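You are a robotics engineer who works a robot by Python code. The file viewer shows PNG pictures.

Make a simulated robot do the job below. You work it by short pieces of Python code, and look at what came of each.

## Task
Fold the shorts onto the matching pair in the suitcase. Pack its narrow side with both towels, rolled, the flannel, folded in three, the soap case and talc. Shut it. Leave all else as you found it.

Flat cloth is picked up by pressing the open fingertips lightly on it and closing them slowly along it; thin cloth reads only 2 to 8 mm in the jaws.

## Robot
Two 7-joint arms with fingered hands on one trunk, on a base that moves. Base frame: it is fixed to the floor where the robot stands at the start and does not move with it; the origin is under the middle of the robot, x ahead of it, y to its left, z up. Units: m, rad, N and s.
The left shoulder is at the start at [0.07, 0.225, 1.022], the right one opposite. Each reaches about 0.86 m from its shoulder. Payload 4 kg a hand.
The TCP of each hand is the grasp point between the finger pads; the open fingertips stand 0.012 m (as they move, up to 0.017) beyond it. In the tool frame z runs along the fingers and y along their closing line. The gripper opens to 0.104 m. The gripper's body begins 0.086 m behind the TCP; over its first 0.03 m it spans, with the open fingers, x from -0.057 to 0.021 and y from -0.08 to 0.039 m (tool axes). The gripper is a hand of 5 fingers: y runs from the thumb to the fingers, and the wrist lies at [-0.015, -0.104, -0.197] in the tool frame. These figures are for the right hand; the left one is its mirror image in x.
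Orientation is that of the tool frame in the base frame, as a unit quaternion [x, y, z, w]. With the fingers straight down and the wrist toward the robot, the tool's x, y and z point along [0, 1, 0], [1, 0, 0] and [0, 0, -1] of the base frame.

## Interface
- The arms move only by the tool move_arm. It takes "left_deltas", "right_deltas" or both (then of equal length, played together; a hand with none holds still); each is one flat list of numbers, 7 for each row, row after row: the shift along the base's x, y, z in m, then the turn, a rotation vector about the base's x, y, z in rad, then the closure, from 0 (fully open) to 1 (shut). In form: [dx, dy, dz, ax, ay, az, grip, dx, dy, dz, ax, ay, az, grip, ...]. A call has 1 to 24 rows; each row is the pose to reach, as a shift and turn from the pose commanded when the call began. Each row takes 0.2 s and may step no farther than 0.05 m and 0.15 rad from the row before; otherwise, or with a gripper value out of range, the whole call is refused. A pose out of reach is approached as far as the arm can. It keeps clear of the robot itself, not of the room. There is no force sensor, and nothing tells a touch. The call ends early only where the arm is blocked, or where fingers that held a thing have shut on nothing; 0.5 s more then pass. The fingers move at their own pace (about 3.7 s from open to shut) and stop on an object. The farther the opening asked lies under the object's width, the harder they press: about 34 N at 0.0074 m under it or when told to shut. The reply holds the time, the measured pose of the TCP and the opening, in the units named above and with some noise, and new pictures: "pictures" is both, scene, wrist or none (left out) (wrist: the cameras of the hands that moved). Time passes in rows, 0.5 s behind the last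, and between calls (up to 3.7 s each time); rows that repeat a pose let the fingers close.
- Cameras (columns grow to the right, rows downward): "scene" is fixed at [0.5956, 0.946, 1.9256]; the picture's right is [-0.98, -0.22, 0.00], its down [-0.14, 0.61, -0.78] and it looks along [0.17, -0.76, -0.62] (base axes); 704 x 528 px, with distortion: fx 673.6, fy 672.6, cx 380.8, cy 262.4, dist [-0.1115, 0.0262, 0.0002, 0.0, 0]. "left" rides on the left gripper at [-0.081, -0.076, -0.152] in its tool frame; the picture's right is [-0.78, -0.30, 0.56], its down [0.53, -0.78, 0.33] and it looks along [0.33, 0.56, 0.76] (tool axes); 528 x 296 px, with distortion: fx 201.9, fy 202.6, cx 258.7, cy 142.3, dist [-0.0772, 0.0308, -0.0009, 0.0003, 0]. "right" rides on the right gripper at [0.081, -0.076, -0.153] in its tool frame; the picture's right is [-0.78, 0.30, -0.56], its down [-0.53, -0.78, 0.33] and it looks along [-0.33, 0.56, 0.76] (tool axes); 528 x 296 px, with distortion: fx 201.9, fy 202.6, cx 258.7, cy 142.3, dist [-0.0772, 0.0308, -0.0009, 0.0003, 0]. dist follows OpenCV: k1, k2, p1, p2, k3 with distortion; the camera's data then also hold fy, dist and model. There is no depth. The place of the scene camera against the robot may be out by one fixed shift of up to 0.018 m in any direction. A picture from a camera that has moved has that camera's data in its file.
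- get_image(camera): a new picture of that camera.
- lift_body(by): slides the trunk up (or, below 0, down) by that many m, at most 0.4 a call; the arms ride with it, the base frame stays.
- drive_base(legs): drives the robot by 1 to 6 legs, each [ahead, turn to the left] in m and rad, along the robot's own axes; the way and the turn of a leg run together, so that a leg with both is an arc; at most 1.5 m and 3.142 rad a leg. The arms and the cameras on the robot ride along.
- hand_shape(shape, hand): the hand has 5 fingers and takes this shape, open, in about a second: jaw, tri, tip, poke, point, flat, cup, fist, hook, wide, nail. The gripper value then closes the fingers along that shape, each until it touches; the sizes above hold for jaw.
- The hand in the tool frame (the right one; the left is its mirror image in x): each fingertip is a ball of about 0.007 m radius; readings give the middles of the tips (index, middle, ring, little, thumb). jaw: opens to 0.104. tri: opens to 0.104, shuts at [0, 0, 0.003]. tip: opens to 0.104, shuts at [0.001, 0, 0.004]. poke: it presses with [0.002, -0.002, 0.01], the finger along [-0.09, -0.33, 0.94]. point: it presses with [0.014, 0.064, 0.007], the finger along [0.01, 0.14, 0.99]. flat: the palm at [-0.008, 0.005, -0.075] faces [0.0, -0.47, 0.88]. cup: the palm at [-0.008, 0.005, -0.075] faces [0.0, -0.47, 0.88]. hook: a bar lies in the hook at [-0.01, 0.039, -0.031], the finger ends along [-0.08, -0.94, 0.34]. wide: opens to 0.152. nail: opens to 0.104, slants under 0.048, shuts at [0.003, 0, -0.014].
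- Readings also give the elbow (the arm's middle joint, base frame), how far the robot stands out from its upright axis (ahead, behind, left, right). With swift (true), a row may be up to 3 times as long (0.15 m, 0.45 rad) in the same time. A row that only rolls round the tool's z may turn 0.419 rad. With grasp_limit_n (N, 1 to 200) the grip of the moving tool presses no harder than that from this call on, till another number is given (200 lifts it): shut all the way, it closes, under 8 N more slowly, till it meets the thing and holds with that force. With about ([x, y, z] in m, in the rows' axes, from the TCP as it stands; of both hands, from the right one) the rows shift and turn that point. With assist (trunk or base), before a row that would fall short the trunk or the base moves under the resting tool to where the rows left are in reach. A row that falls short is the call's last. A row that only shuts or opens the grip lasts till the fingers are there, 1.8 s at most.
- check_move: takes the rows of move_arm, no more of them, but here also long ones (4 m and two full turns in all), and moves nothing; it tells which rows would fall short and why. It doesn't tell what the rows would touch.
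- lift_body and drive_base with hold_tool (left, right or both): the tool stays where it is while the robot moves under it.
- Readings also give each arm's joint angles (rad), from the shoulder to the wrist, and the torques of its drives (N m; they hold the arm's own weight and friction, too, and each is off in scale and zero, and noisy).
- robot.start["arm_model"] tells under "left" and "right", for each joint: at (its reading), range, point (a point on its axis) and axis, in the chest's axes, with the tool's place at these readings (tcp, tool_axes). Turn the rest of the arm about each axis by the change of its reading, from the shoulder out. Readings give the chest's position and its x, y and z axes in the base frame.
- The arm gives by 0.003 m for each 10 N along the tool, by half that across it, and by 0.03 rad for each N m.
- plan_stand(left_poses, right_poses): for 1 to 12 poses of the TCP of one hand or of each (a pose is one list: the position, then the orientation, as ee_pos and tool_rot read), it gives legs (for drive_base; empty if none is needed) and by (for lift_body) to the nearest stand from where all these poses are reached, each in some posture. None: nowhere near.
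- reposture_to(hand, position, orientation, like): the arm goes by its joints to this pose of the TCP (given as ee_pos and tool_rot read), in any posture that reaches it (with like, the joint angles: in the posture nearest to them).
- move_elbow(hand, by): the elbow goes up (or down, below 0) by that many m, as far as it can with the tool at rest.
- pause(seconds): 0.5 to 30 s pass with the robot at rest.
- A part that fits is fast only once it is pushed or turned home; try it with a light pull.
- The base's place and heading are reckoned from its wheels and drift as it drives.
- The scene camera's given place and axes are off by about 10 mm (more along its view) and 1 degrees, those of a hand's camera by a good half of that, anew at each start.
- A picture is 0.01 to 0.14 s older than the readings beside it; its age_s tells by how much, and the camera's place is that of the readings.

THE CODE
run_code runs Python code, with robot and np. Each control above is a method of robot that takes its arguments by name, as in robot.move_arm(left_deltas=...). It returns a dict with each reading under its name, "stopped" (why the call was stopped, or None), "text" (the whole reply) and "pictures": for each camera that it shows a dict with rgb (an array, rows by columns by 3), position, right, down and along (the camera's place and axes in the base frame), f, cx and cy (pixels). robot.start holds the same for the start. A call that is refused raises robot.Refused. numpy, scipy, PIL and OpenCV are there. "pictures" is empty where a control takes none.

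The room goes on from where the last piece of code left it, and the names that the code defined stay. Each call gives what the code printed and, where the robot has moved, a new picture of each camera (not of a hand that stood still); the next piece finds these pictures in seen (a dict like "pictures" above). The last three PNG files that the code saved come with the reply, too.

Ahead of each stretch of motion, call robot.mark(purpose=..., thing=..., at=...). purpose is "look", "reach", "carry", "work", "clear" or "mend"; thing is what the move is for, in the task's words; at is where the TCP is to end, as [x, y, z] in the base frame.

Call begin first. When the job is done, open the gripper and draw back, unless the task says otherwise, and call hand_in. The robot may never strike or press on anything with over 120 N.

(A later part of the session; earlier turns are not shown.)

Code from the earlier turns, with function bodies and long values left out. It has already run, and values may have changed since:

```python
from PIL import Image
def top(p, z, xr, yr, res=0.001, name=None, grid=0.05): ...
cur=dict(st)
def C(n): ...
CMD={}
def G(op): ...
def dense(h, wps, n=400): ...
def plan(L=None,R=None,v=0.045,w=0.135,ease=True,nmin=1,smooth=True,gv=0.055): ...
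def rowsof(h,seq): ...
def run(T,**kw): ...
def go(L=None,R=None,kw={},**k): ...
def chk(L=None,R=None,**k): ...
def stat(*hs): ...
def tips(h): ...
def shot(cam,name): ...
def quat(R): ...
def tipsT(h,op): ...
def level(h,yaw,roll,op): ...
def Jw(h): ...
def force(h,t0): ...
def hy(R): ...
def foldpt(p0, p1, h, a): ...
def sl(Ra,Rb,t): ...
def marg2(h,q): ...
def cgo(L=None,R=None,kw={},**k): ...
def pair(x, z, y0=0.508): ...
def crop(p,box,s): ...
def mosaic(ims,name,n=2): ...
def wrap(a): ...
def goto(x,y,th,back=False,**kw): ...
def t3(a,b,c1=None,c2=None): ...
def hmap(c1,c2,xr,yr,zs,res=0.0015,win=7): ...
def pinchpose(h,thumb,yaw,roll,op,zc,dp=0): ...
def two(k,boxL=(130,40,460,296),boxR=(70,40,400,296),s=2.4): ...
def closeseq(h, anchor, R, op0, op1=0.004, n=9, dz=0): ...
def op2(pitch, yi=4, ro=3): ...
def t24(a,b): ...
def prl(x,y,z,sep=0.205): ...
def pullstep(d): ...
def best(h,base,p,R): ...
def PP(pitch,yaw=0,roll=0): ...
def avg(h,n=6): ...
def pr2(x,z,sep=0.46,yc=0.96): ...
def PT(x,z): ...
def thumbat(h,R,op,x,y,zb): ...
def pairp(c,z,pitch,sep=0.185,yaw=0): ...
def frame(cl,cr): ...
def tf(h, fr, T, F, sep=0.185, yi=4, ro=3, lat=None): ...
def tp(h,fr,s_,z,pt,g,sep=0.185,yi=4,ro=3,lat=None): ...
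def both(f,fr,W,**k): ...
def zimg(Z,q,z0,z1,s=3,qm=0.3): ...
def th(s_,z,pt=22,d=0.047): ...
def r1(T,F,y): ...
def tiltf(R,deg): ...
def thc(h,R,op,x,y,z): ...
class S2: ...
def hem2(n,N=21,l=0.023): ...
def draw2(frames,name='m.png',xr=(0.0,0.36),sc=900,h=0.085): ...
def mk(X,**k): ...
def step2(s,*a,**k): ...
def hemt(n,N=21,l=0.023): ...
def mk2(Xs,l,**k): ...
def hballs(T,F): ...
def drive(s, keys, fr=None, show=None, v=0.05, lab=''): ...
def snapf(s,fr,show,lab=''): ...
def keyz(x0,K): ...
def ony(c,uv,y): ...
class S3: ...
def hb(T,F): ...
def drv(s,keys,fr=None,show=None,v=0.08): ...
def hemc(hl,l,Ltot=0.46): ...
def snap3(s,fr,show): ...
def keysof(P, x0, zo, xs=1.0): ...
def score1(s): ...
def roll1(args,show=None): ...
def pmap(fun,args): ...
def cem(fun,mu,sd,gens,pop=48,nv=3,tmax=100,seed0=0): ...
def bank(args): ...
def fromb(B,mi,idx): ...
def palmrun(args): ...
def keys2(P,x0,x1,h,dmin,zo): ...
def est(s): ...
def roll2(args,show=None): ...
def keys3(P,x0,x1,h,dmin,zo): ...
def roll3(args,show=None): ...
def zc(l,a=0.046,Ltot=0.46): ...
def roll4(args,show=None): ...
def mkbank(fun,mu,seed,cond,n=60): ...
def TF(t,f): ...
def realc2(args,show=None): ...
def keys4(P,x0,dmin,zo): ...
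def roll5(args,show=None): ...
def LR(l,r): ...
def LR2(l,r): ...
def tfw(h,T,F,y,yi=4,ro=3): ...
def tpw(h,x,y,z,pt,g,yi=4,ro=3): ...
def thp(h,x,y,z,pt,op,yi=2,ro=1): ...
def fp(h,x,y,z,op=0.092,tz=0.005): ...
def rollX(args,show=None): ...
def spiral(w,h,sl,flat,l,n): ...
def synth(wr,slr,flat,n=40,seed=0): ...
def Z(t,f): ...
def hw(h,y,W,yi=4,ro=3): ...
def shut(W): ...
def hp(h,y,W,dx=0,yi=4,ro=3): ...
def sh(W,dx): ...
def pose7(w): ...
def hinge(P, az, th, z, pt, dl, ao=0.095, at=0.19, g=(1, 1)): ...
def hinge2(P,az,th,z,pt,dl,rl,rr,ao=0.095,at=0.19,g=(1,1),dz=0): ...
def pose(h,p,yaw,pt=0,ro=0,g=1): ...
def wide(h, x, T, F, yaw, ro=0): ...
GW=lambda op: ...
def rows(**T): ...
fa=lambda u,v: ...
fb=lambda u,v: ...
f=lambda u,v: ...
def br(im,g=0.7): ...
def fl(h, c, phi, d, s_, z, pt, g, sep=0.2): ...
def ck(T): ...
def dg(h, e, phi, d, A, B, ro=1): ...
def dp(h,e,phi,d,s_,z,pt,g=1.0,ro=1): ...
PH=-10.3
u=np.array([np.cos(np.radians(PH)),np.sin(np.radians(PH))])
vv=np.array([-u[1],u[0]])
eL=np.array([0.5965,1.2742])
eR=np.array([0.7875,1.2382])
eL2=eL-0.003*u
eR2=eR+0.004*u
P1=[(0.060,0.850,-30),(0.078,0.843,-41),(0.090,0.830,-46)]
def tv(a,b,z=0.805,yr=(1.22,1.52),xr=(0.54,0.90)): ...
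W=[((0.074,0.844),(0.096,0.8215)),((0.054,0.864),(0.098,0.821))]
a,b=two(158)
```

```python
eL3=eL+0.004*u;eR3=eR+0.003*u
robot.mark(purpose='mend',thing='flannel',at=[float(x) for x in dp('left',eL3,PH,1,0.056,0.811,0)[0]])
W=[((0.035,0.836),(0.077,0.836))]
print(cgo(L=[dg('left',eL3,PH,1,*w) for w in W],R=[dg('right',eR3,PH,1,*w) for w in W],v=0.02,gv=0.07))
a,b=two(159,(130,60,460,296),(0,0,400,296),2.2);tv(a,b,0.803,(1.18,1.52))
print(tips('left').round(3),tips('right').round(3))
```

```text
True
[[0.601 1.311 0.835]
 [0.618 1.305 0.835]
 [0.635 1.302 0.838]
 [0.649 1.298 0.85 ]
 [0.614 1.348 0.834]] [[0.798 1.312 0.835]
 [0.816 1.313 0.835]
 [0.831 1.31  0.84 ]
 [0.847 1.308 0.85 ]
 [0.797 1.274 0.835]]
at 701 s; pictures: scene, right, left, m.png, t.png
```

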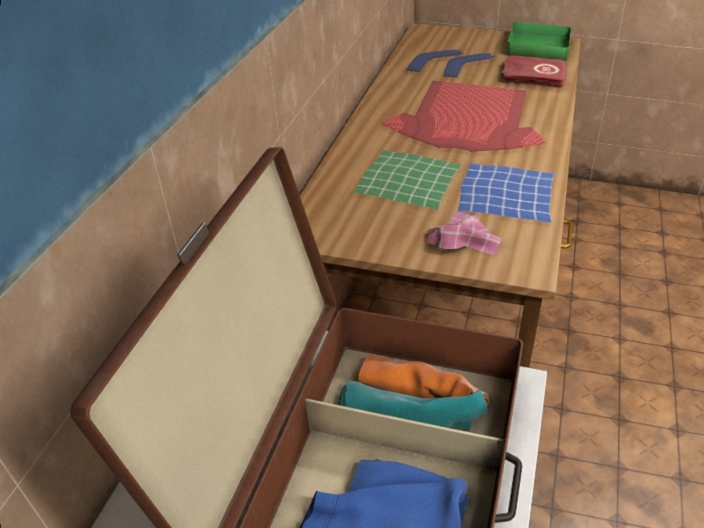

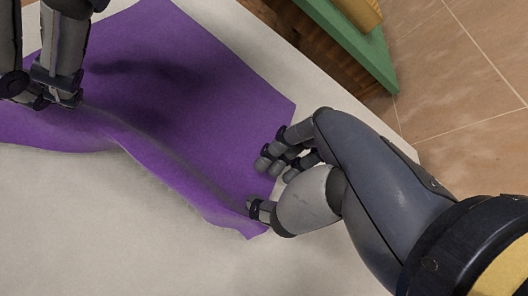

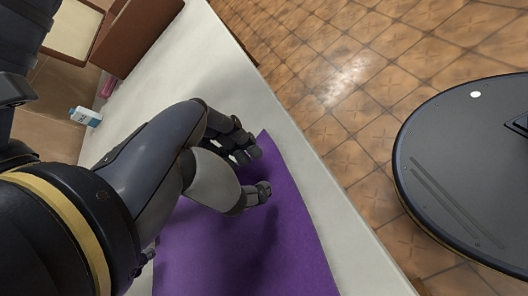

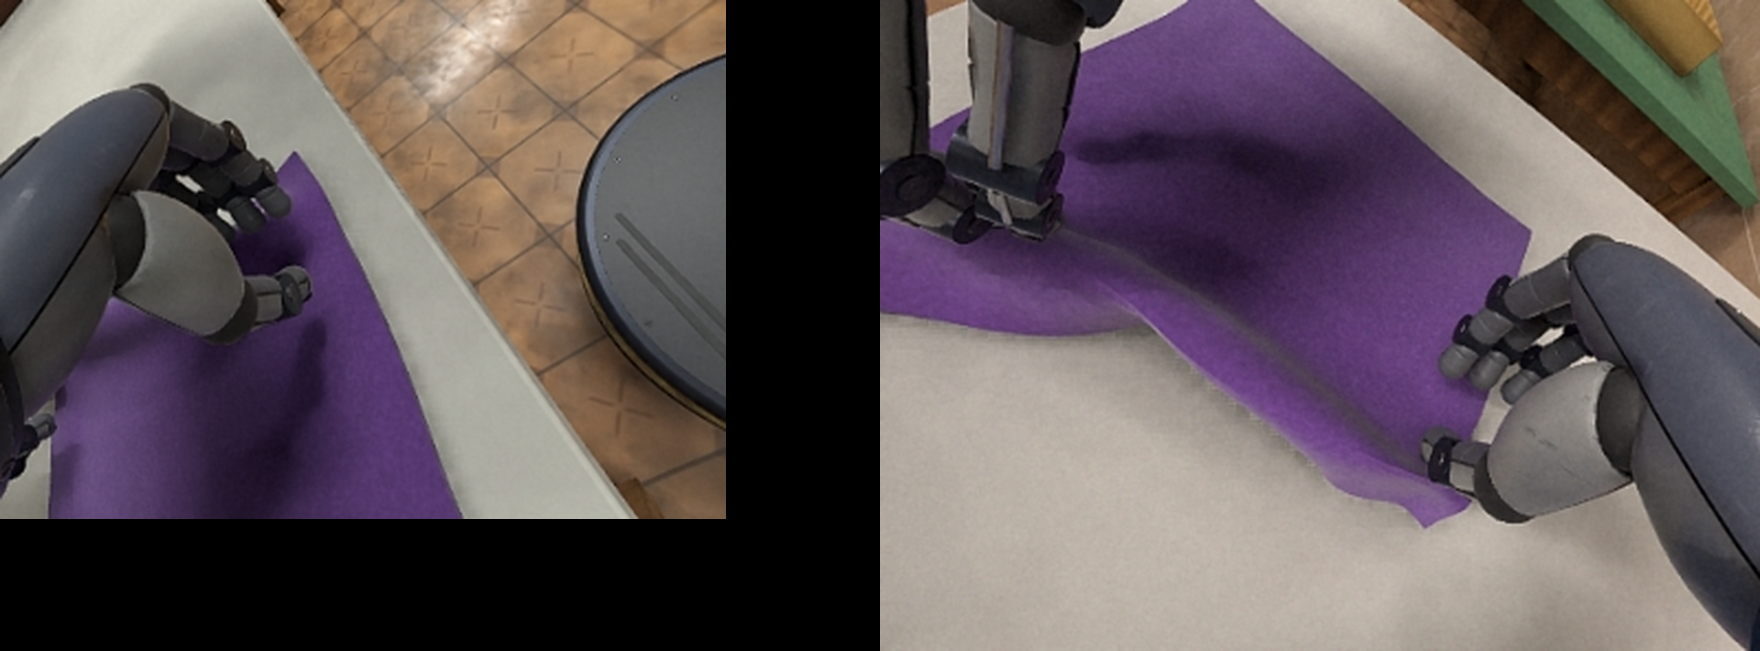

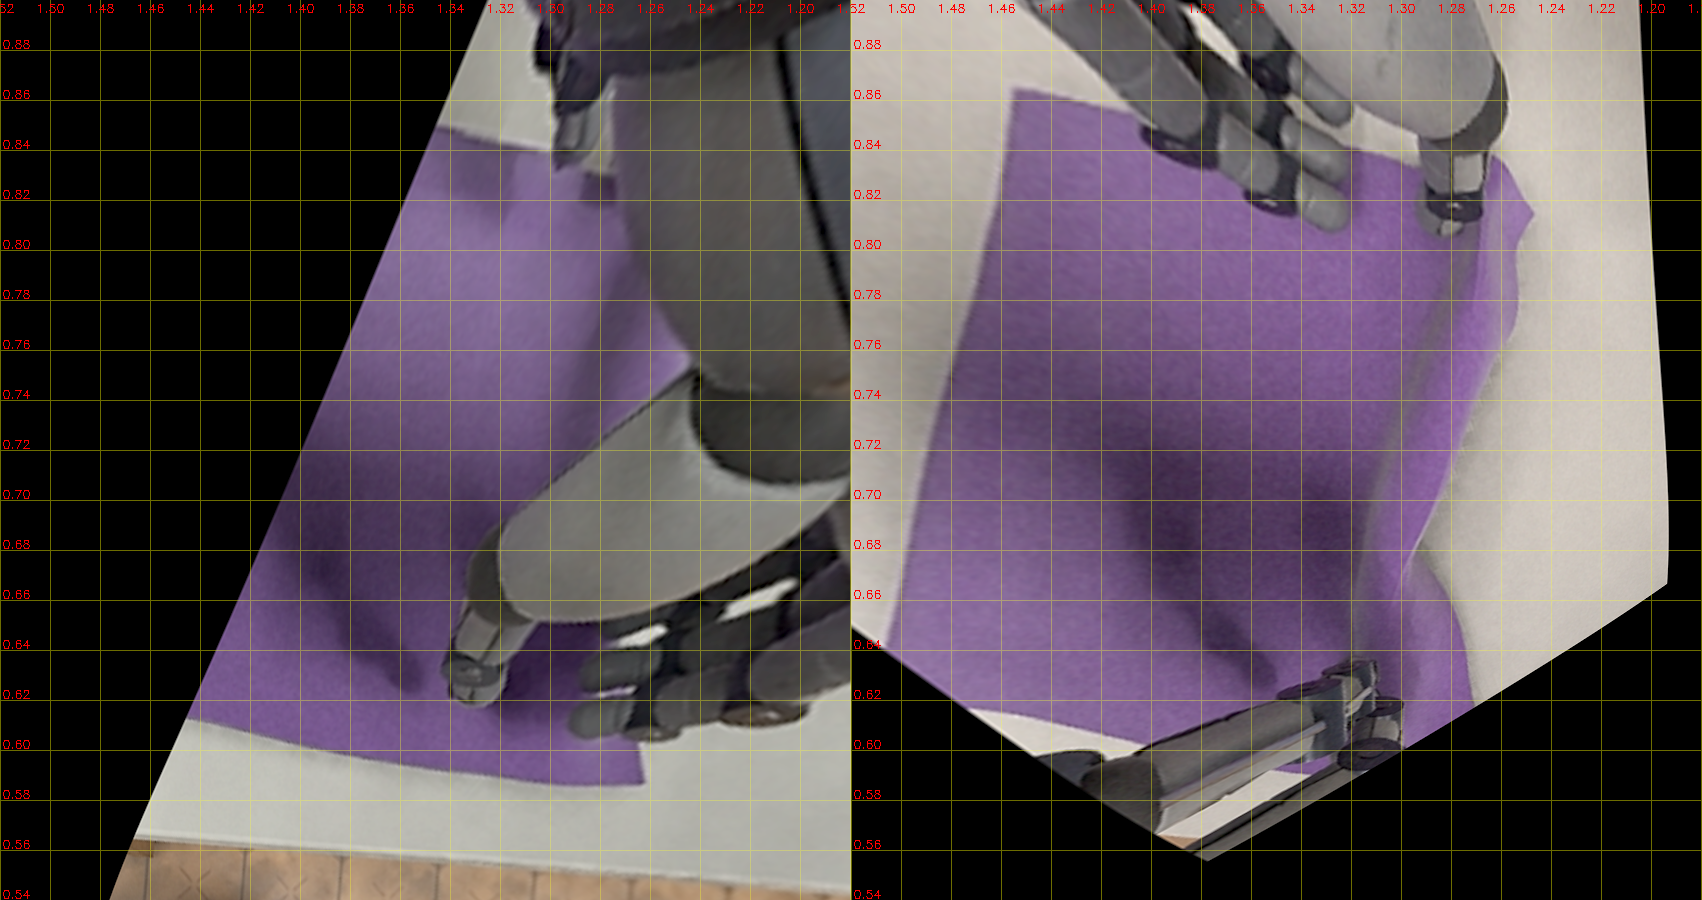

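```python
eL3=eL+0.004*u+0.068*vv;eR3=eR+0.008*u+0.060*vv
robot.mark(purpose='work',thing='flannel',at=[float(x) for x in dp('left',eL3,PH,1,0.128,0.826,-35)[0]])
print(cgo(L=[dg('left',eL3,PH,1,(-0.021,0.825),(0.021,0.825)),dg('left',eL3,PH,1,(-0.021,0.8082),(0.021,0.8074))],
          R=[dg('right',eR3,PH,1,(-0.021,0.825),(0.021,0.825)),dg('right',eR3,PH,1,(-0.021,0.8074),(0.021,0.8082))],v=0.02))
print(tips('left').round(4),tips('right').round(4))
rows(L=[(*CMD['left'],1.0)]*2,R=[(*CMD['right'],1.0)]*2,kw=dict(grasp_limit_n=12))
print(cur['left_opening'],cur['right_opening'])
a,b=two(160,(130,60,460,296),(0,0,400,296),2.2)
Image.open('m.png').save('m0.png')
eL4=eL3-0.002*u;eR4=eR3+0.003*u
P=[(0.006,0.826,-3),(0.030,0.845,-12),(0.055,0.851,-19)]
print(cgo(L=[dp('left',eL4,PH,1,*w) for w in P],R=[dp('right',eR4,PH,1,*w) for w in P],v=0.015,w=0.1))
print(cur['left_opening'],cur['right_opening'])
a,b=two(161,(130,60,460,296),(0,0,400,296),2.2);tv(a,b,0.803,(1.22,1.56))
```

```text
True
[[0.6023 1.3201 0.813 ]
 [0.6194 1.3164 0.8124]
 [0.6362 1.3139 0.8154]
 [0.6508 1.3095 0.8278]
 [0.6165 1.3625 0.8112]] [[0.8034 1.3174 0.8112]
 [0.8211 1.3144 0.8118]
 [0.8363 1.313  0.8164]
 [0.8521 1.3112 0.8269]
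 [0.802  1.2752 0.8111]]
0.0 0.0
True
0.0 0.0
at 707 s; pictures: scene, right, left, m0.png, m.png, t.png
```

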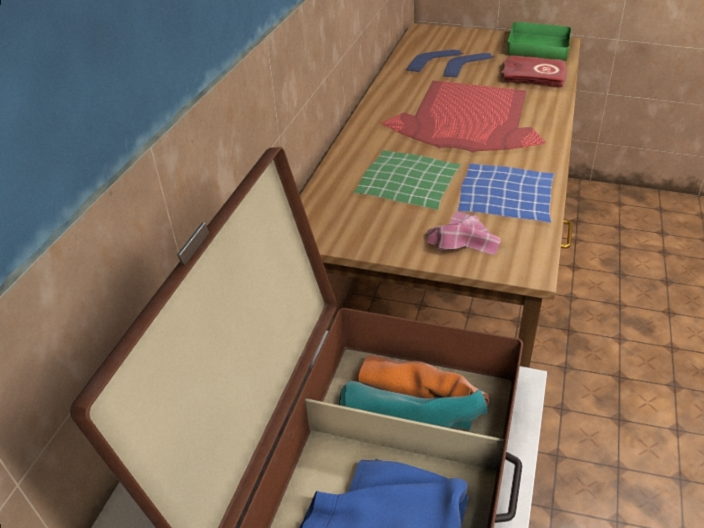

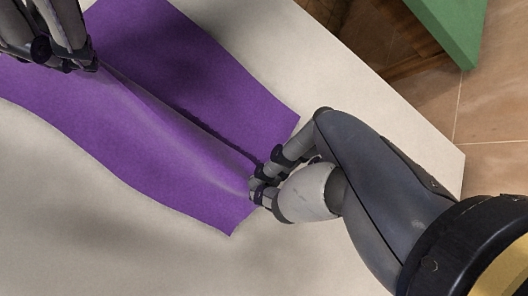

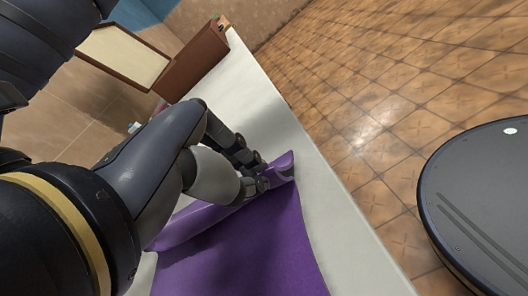

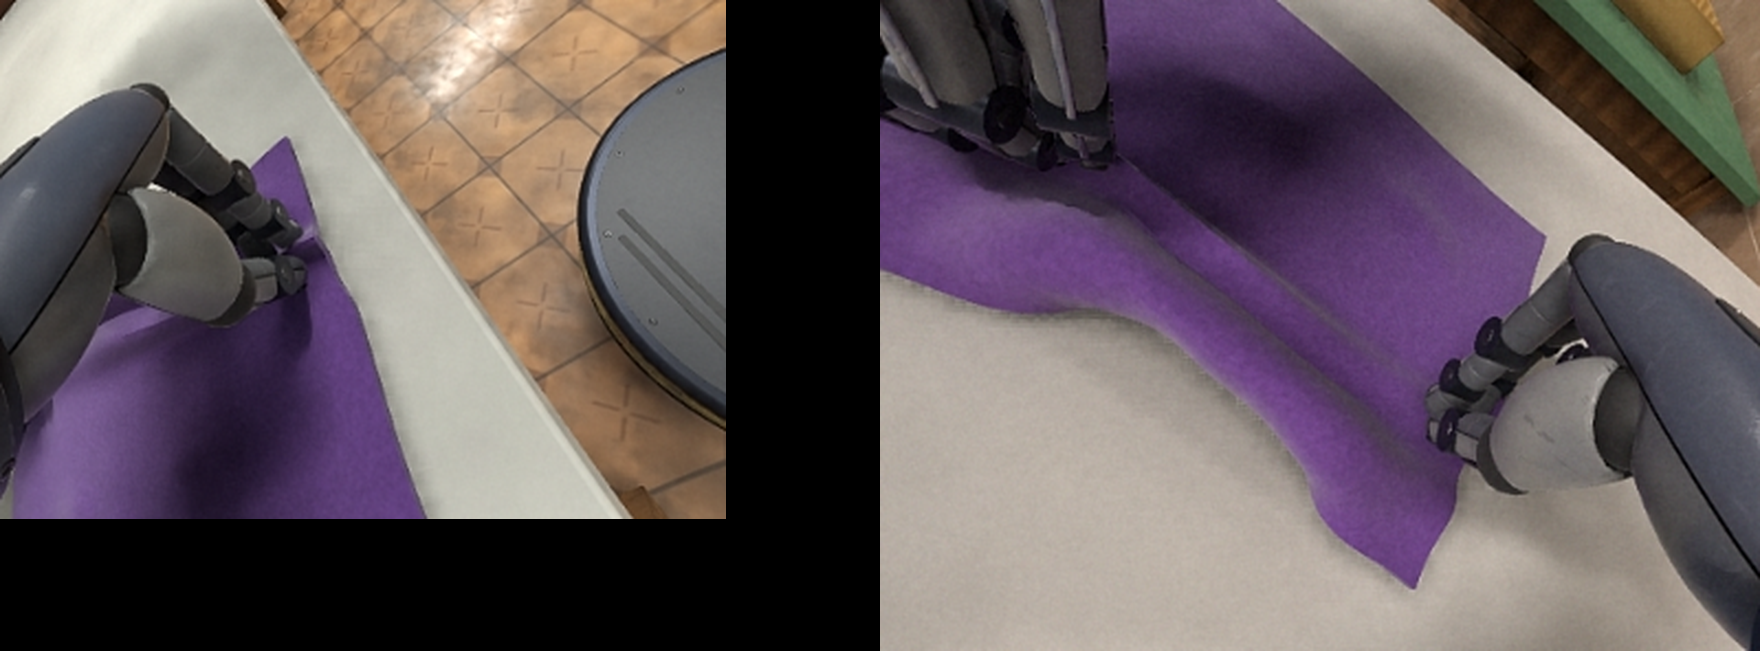

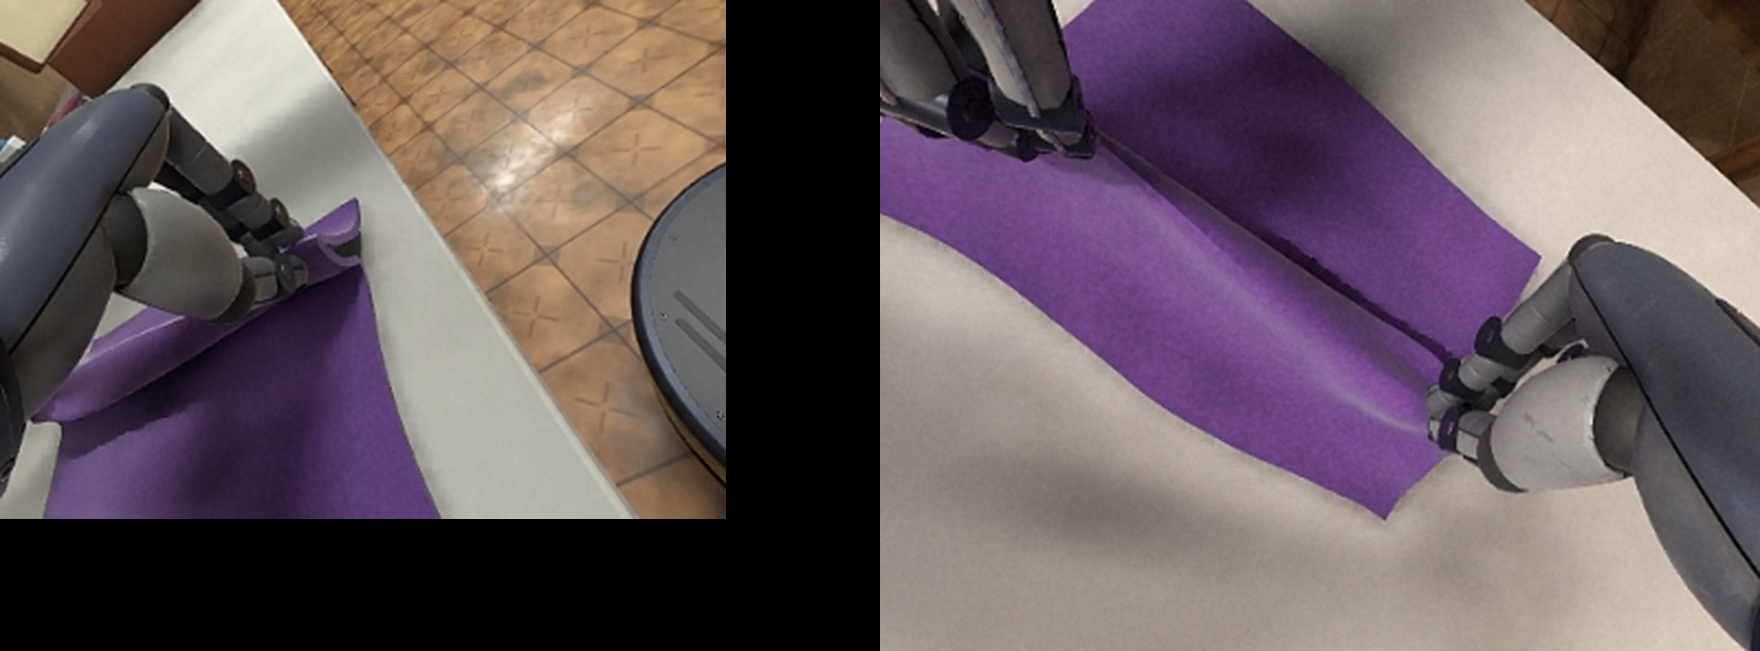

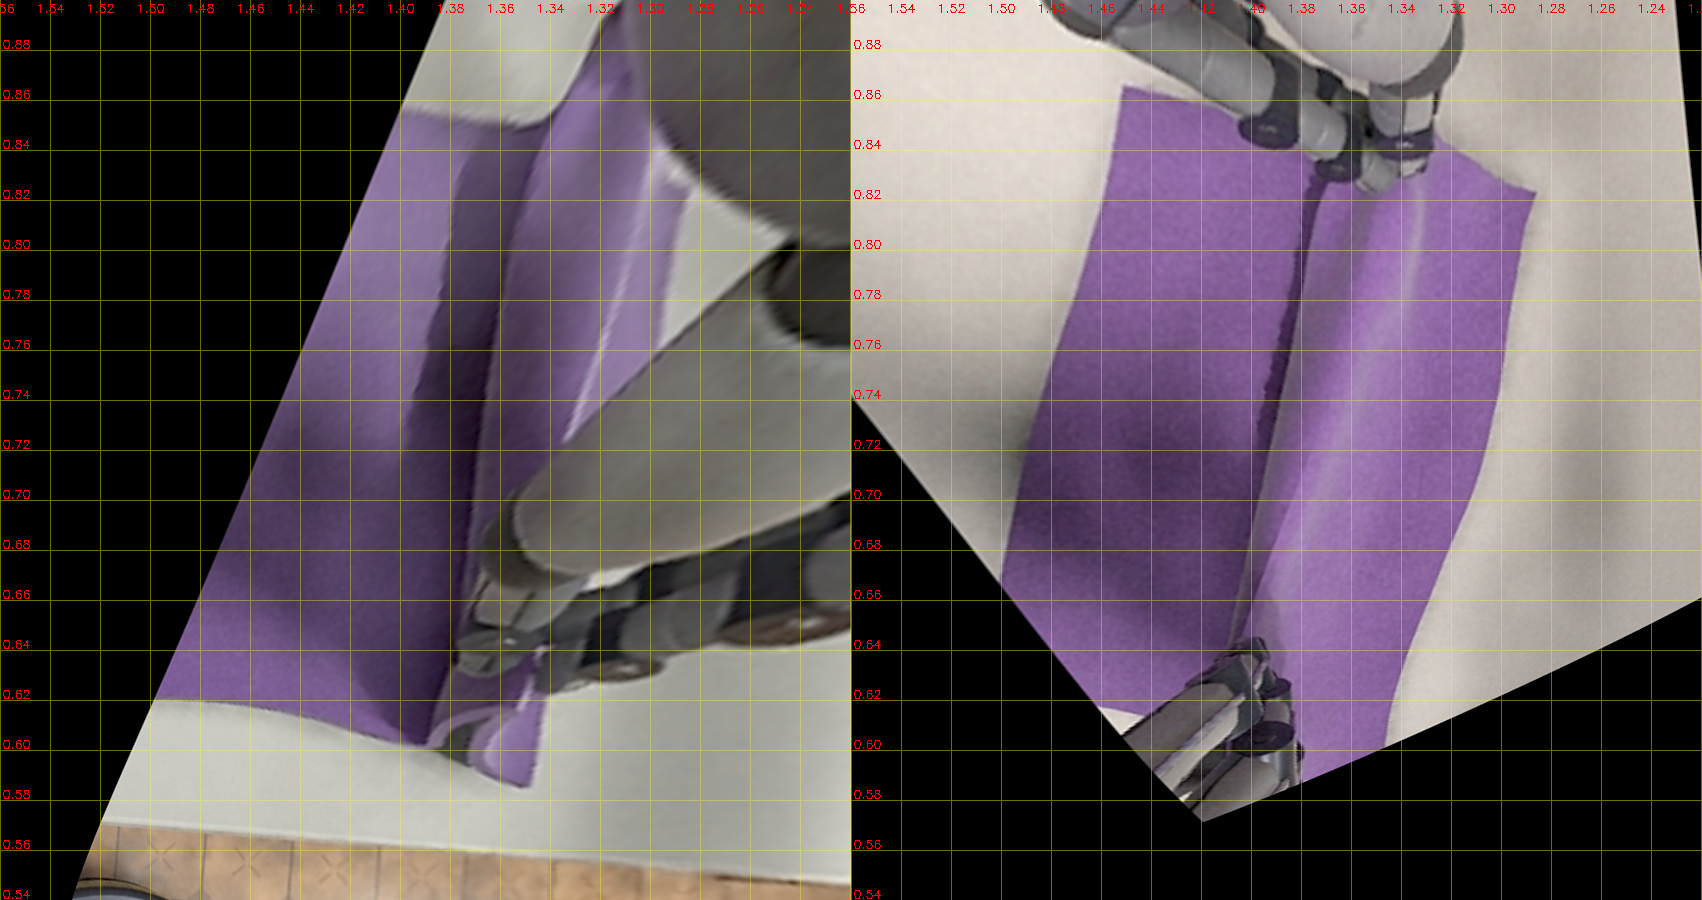

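```python
P=[(0.085,0.850,-26),(0.12,0.840,-32),(0.148,0.826,-36)]
print(cgo(L=[dp('left',eL4+0.003*vv,PH,1,*w) for w in P],R=[dp('right',eR4,PH,1,*w) for w in P],v=0.015,w=0.1))
stat()
a,b=two(162,(130,60,460,296),(0,0,400,296),2.2);tv(a,b,0.806,(1.28,1.58))
```

```text
NOT RUN 8 right hand would fall short: row 6, 7, 8 (row 6: the arm would meet the robot's body; short by 0.013 m and 0.035 rad; no clear posture reaches the last pose from here; it does with the base 0.1 m ahead and 0.0 to the left; it does with the tool turned by [0.314, -0.367, 0.209] rad about the base axes; with assist the robot looks for a place from which the rows are in reach)
left fingertips at the last pose, as now bent (base frame): [[0.632, 1.486, 0.824], [0.646, 1.483, 0.822], [0.665, 1.484, 0.824], [0.681, 1.487, 0.836], [0.64, 1.497, 0.814]]
right fingertips at the last pose, as now bent (
False
left pos [0.6206 1.3945 0.8503] err [ 0.1 -0.4 -0.7] rot [-0.001 -0.001  0.   ] open 0.0 q [1.093, 0.75, -1.599, 1.862, 1.911, -0.564, -0.962] tq [14.32, -0.43, 7.19, 3.19, 0.82, 0.33, 0.23] elb [0.569, 1.835, 1.081]
right pos [0.819  1.3496 0.8505] err [ 0.1  0.2 -0.5] rot [-0.001  0.001 -0.   ] open 0.0 q [1.292, 0.14, -1.457, 0.911, 1.543, -1.244, -0.789] tq [18.27, -1.75, 4.18, 2.79, 0.27, 0.35, -0.11] elb [0.574, 1.143, 1.111]
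t 706.4 chest [0.2209, 1.4401, 1.1991]
at 707 s; pictures: scene, m.png, t.png
```

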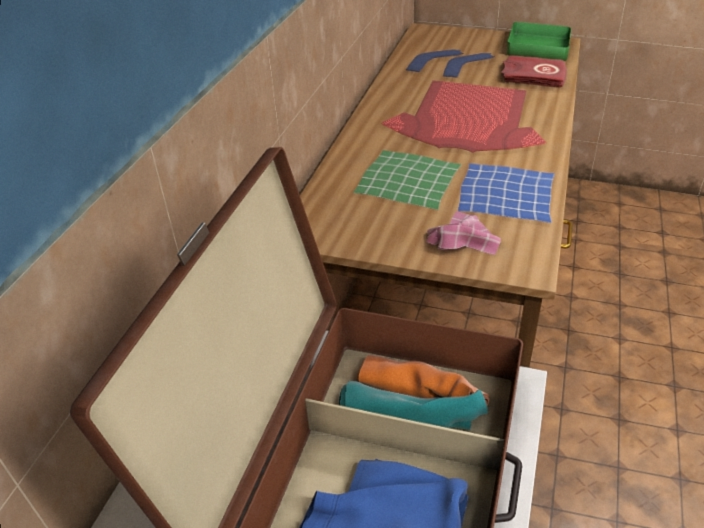

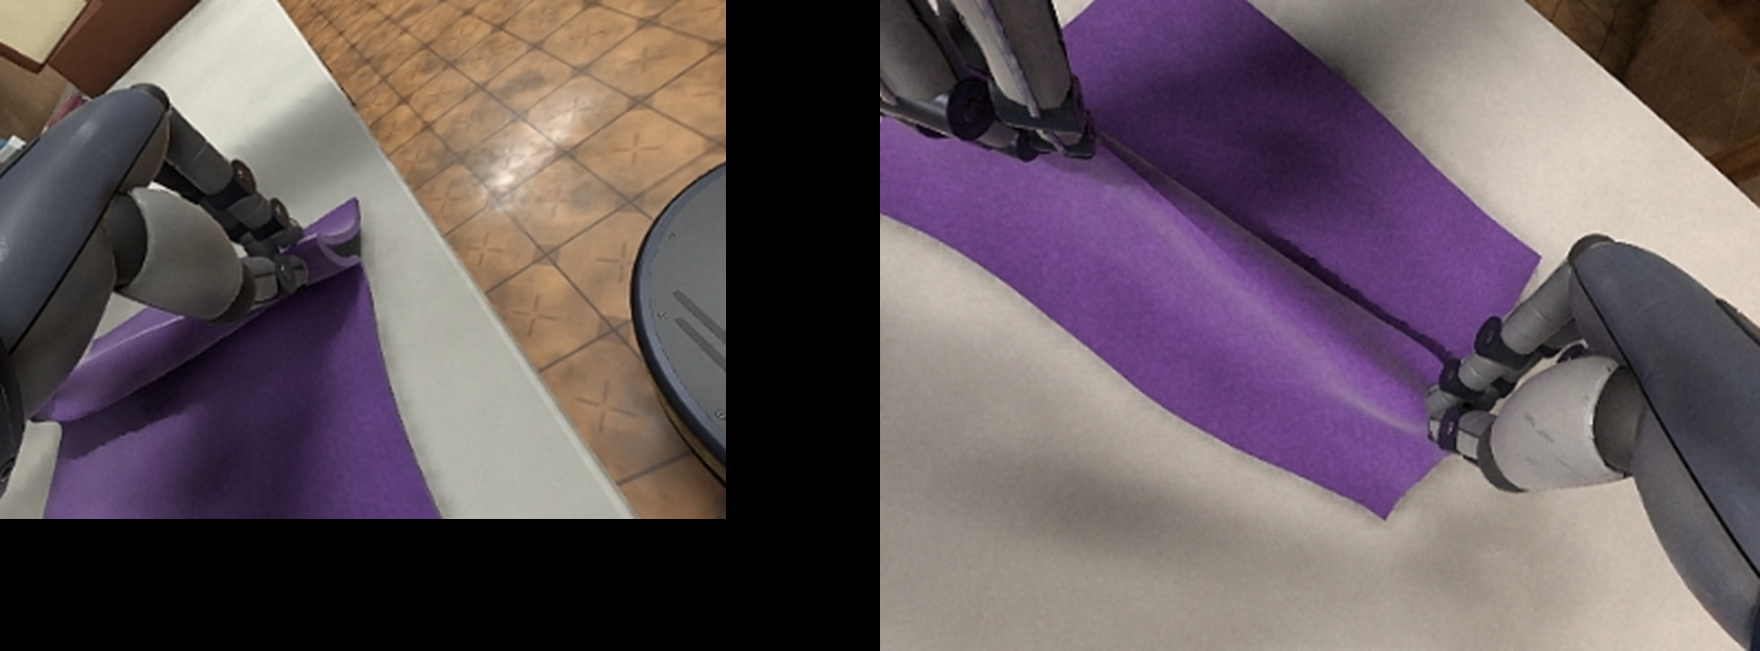

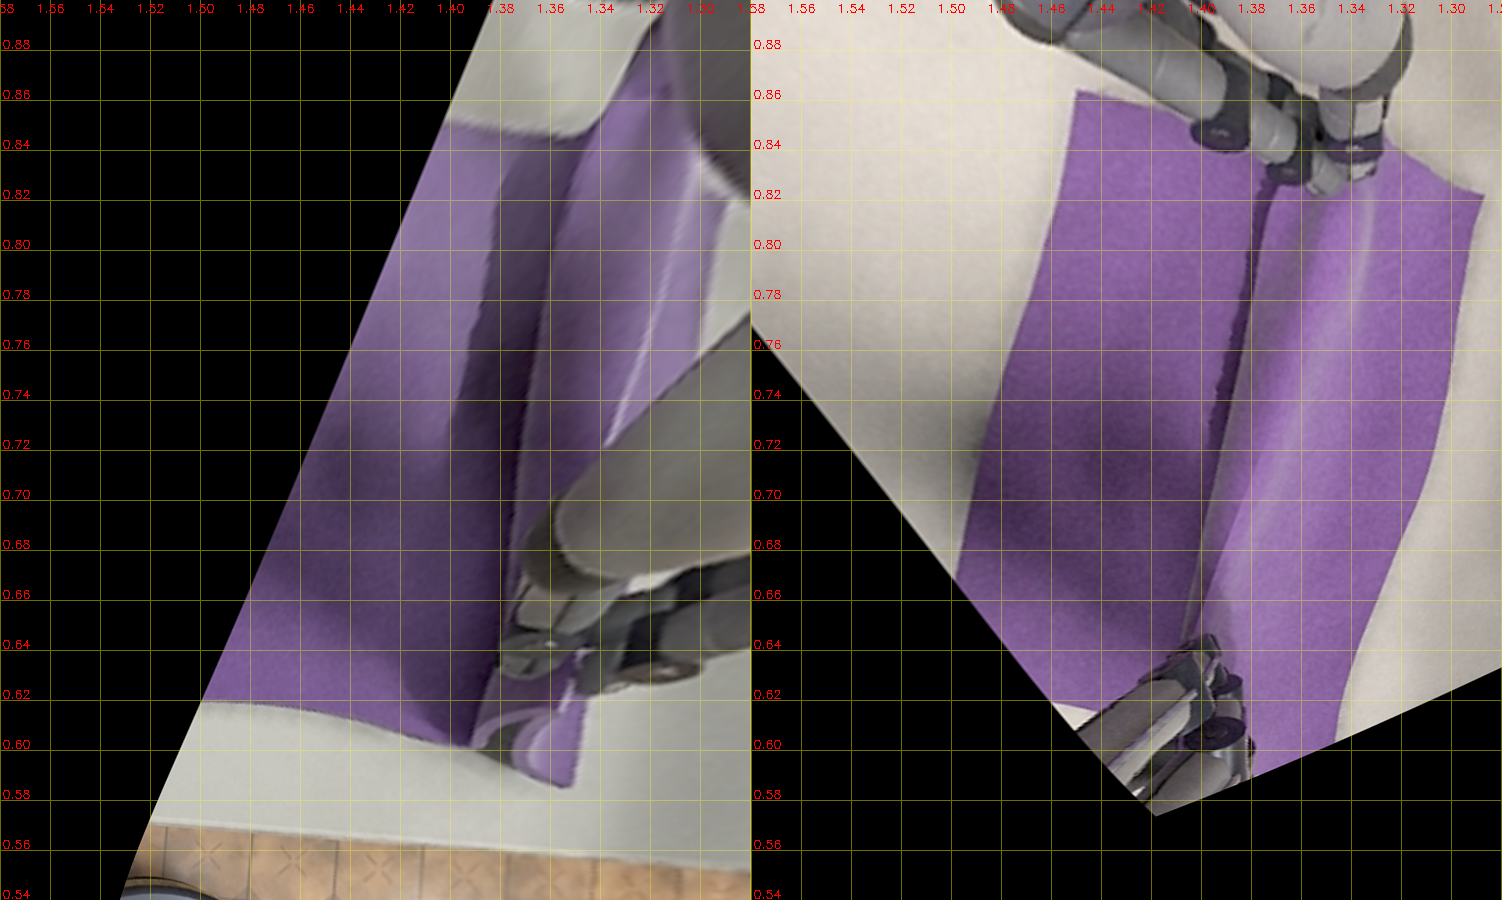

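```python
for ptR,ro in [(-25,1),(-19,1),(-12,1),(-25,10),(-25,-10),(-30,15)]:
    PL=[(0.085,0.850,-26),(0.12,0.840,-32),(0.150,0.826,-36)]
    PR=[(0.085,0.850,max(ptR,-22),1.0,ro/2),(0.12,0.840,ptR,1.0,ro),(0.150,0.824,ptR,1.0,ro),(0.165,0.83,ptR,1.0,ro)]
    r=ck(plan(L=[dp('left',eL4+0.003*vv,PH,1,*w) for w in PL+PL[-1:]],R=[dp('right',eR4,PH,1,*w) for w in PR],v=0.015,w=0.1));print(ptR,ro,r['text'][:200].split('left fingertips')[0].strip())
```

```text
-25 1 right hand would fall short: row 8, 9, 10 (row 8: the arm would meet the robot's body; short by 0.009 m and 0.0 rad; the last pose is in reach with the trunk moved by -0.1 m; with assist the robot loo
-19 1 right hand would fall short: row 10 (row 10: the arm is stretched; short by 0.007 m and 0.0 rad; the last pose is in reach with the trunk moved by -0.05 m; with assist the robot looks for a place from
-12 1 every row is in reach
-25 10 right hand would fall short: row 5, 6, 7, 8, 9, 10 (row 5: the arm is stretched; short by 0.007 m and 0.017 rad; no clear posture reaches the last pose from here; it does with the base 0.1 m ahead and
-25 -10 every row is in reach
-30 15 right hand would fall short: row 4, 5, 6, 7, 8, 9, 10 (row 4: the arm is stretched; short by 0.005 m and 0.017 rad; no clear posture reaches the last pose from here; it does with the base 0.2 m ahead
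at 707 s; pictures: scene
```

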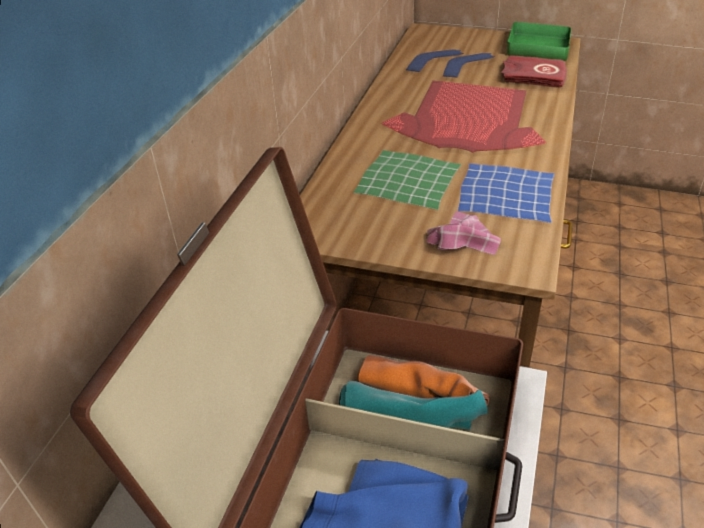

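```python
PL=[(0.085,0.850,-24),(0.12,0.840,-29),(0.150,0.826,-32)]
PR=[(0.085,0.850,-22,1.0,-5),(0.12,0.840,-25,1.0,-10),(0.150,0.825,-25,1.0,-10)]
eL5=eL4+0.003*vv
print(cgo(L=[dp('left',eL5,PH,1,*w) for w in PL],R=[dp('right',eR4,PH,1,*w) for w in PR],v=0.015,w=0.1))
stat()
a,b=two(162,(130,60,460,296),(0,0,400,296),2.2);tv(a,b,0.806,(1.28,1.58))
```

```text
True
left pos [0.6382 1.4911 0.8259] err [ 0.2 -0.2 -0.1] rot [-0.002 -0.    -0.001] open 0.0 q [0.728, 0.942, -1.264, 1.684, 2.412, -0.831, -1.676] tq [10.46, 3.34, 6.07, 3.34, 0.89, -0.29, 0.28] elb [0.493, 1.891, 1.047]
right pos [0.8355 1.4436 0.8241] err [-0.4  0.8 -0.9] rot [-0.001  0.    -0.003] open 0.0 q [1.286, -0.169, -1.574, 0.681, 1.375, -1.129, -0.738] tq [17.2, -2.49, 3.02, 2.0, -0.26, 0.75, -0.03] elb [0.578, 1.245, 1.109]
t 708.6 chest [0.2206, 1.4402, 1.1989]
at 709 s; pictures: scene, right, left, m.png, t.png
```

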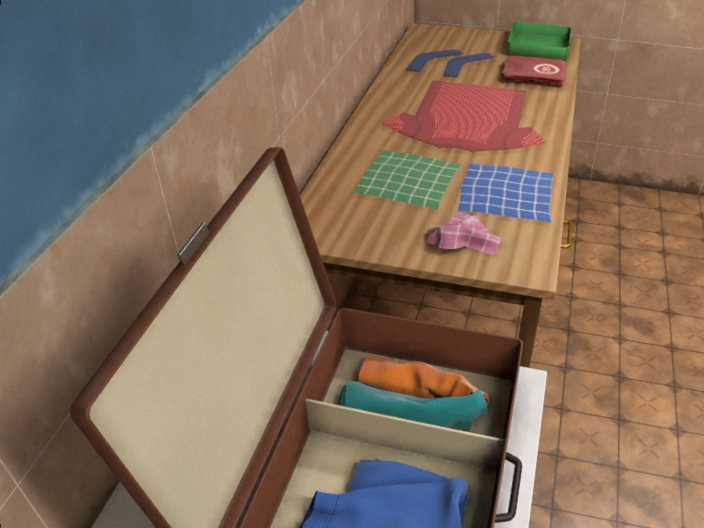

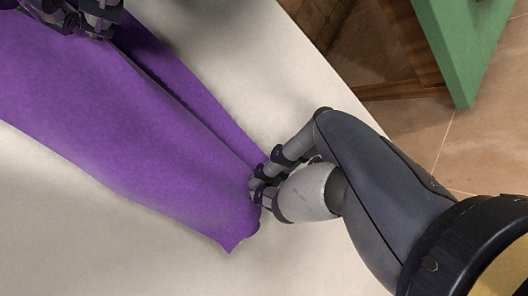

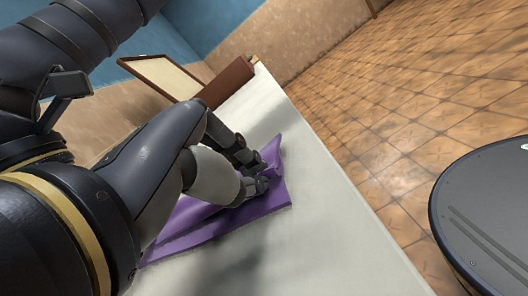

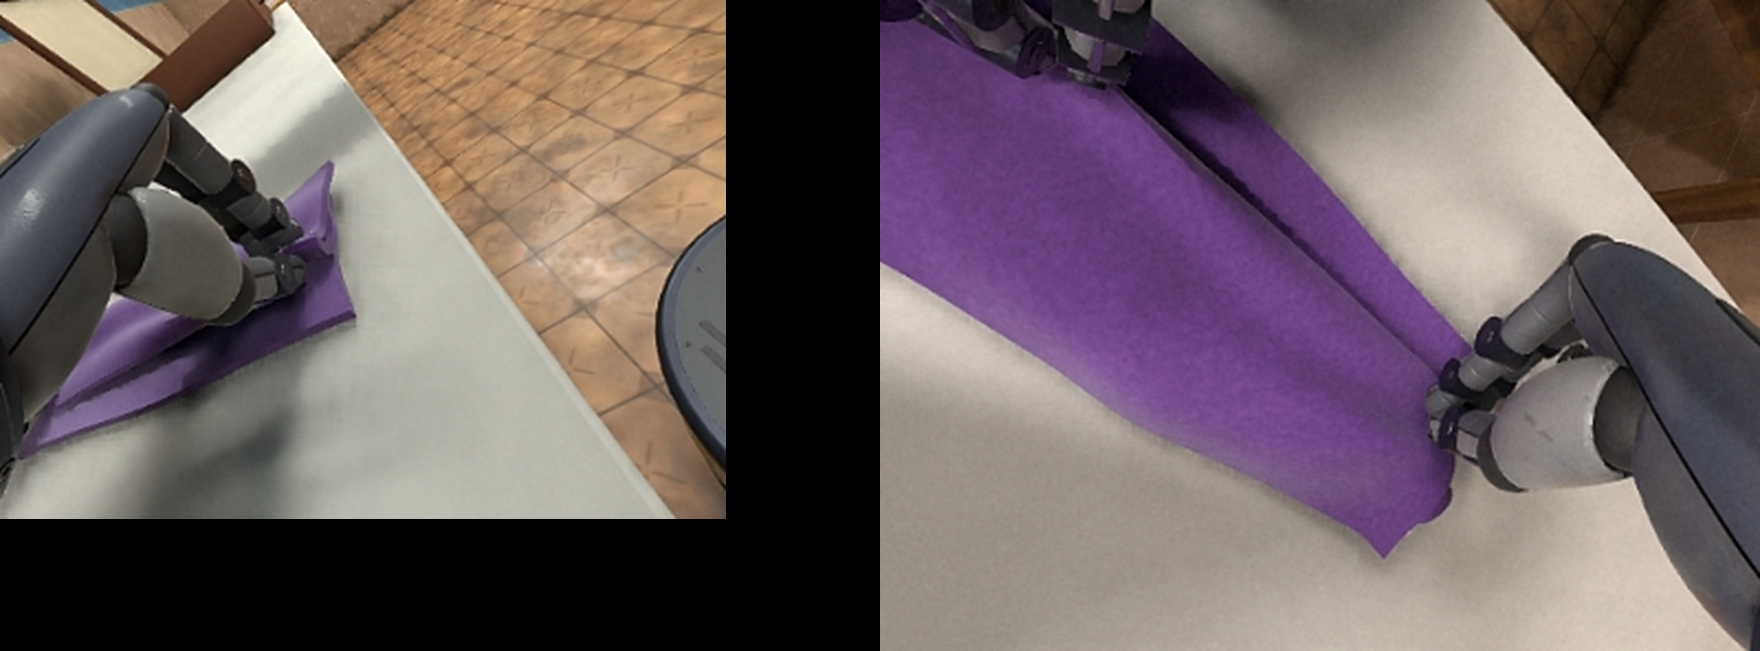

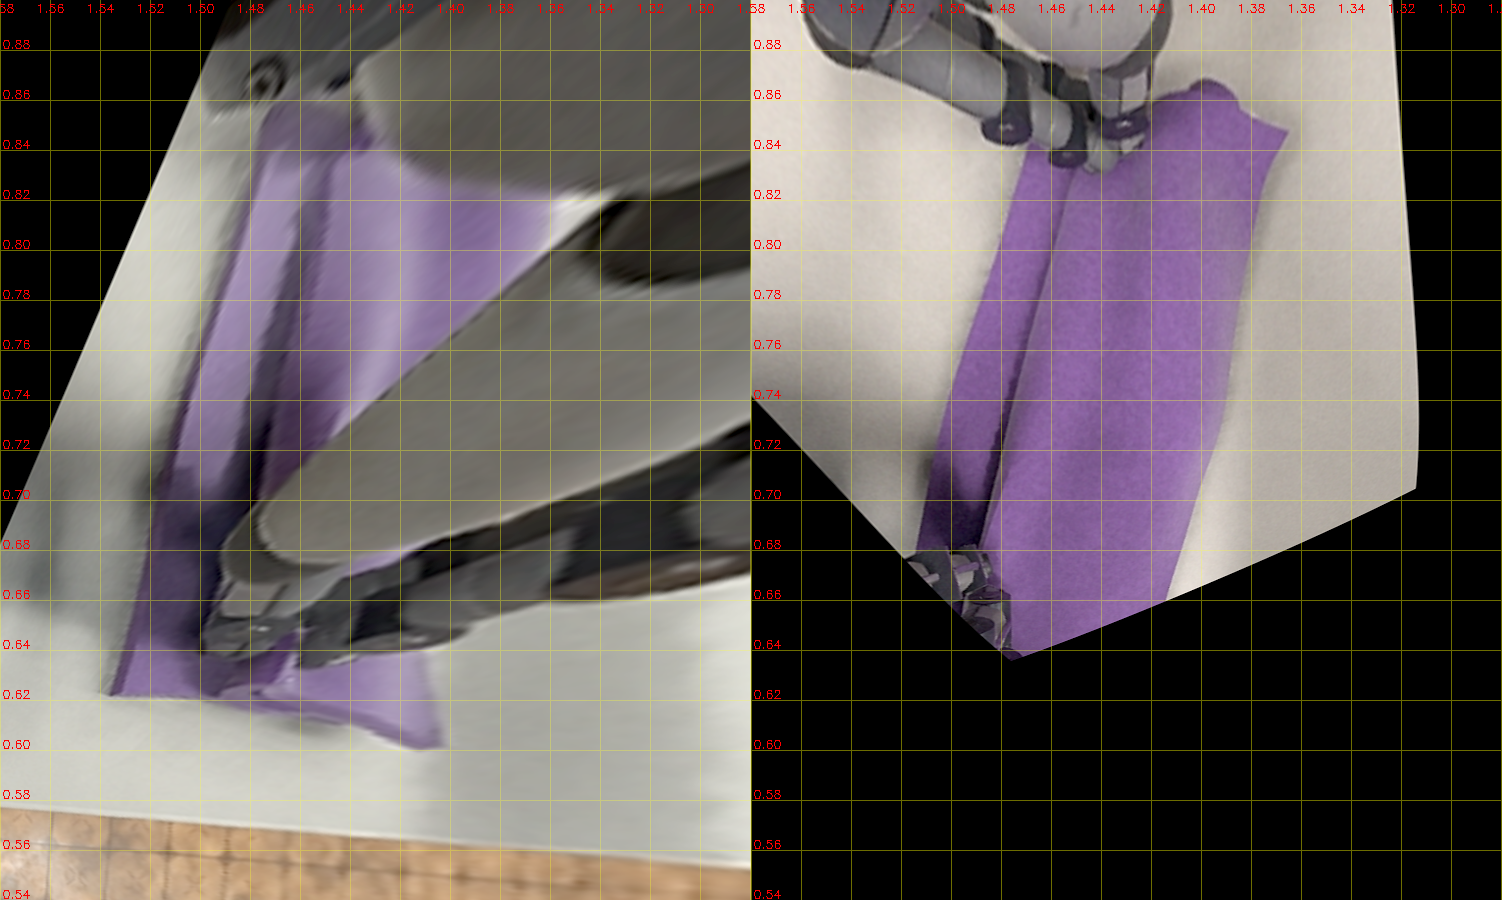

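```python
PL=[(0.152,0.846,-32),(0.174,0.847,-32),(0.180,0.827,-32)]
PR=[(0.152,0.845,-23,1.0,-12),(0.169,0.846,-22,1.0,-13),(0.174,0.825,-22,1.0,-13)]
print(cgo(L=[dp('left',eL5,PH,1,*w) for w in PL],R=[dp('right',eR4,PH,1,*w) for w in PR],v=0.012,w=0.1))
stat()
a,b=two(163,(130,60,460,296),(0,0,400,296),2.2);tv(a,b,0.806,(1.30,1.60))
```

```text
True
left pos [0.6439 1.5205 0.8267] err [ 0.6 -0.3 -0.3] rot [-0.003 -0.001 -0.002] open 0.0 q [0.724, 0.991, -1.253, 1.655, 2.463, -0.895, -1.733] tq [10.35, 3.25, 5.76, 3.3, 0.93, -0.34, 0.34] elb [0.485, 1.902, 1.056]
right pos [0.8395 1.4673 0.8245] err [-0.7  0.8 -0.5] rot [ 0.     0.005 -0.003] open 0.0 q [1.272, -0.185, -1.557, 0.695, 1.339, -1.068, -0.726] tq [17.63, -2.22, 2.87, 2.66, -0.38, 0.7, -0.06] elb [0.576, 1.25, 1.105]
t 710.4 chest [0.2205, 1.4407, 1.1989]
at 710 s; pictures: scene, right, left, m.png, t.png
```

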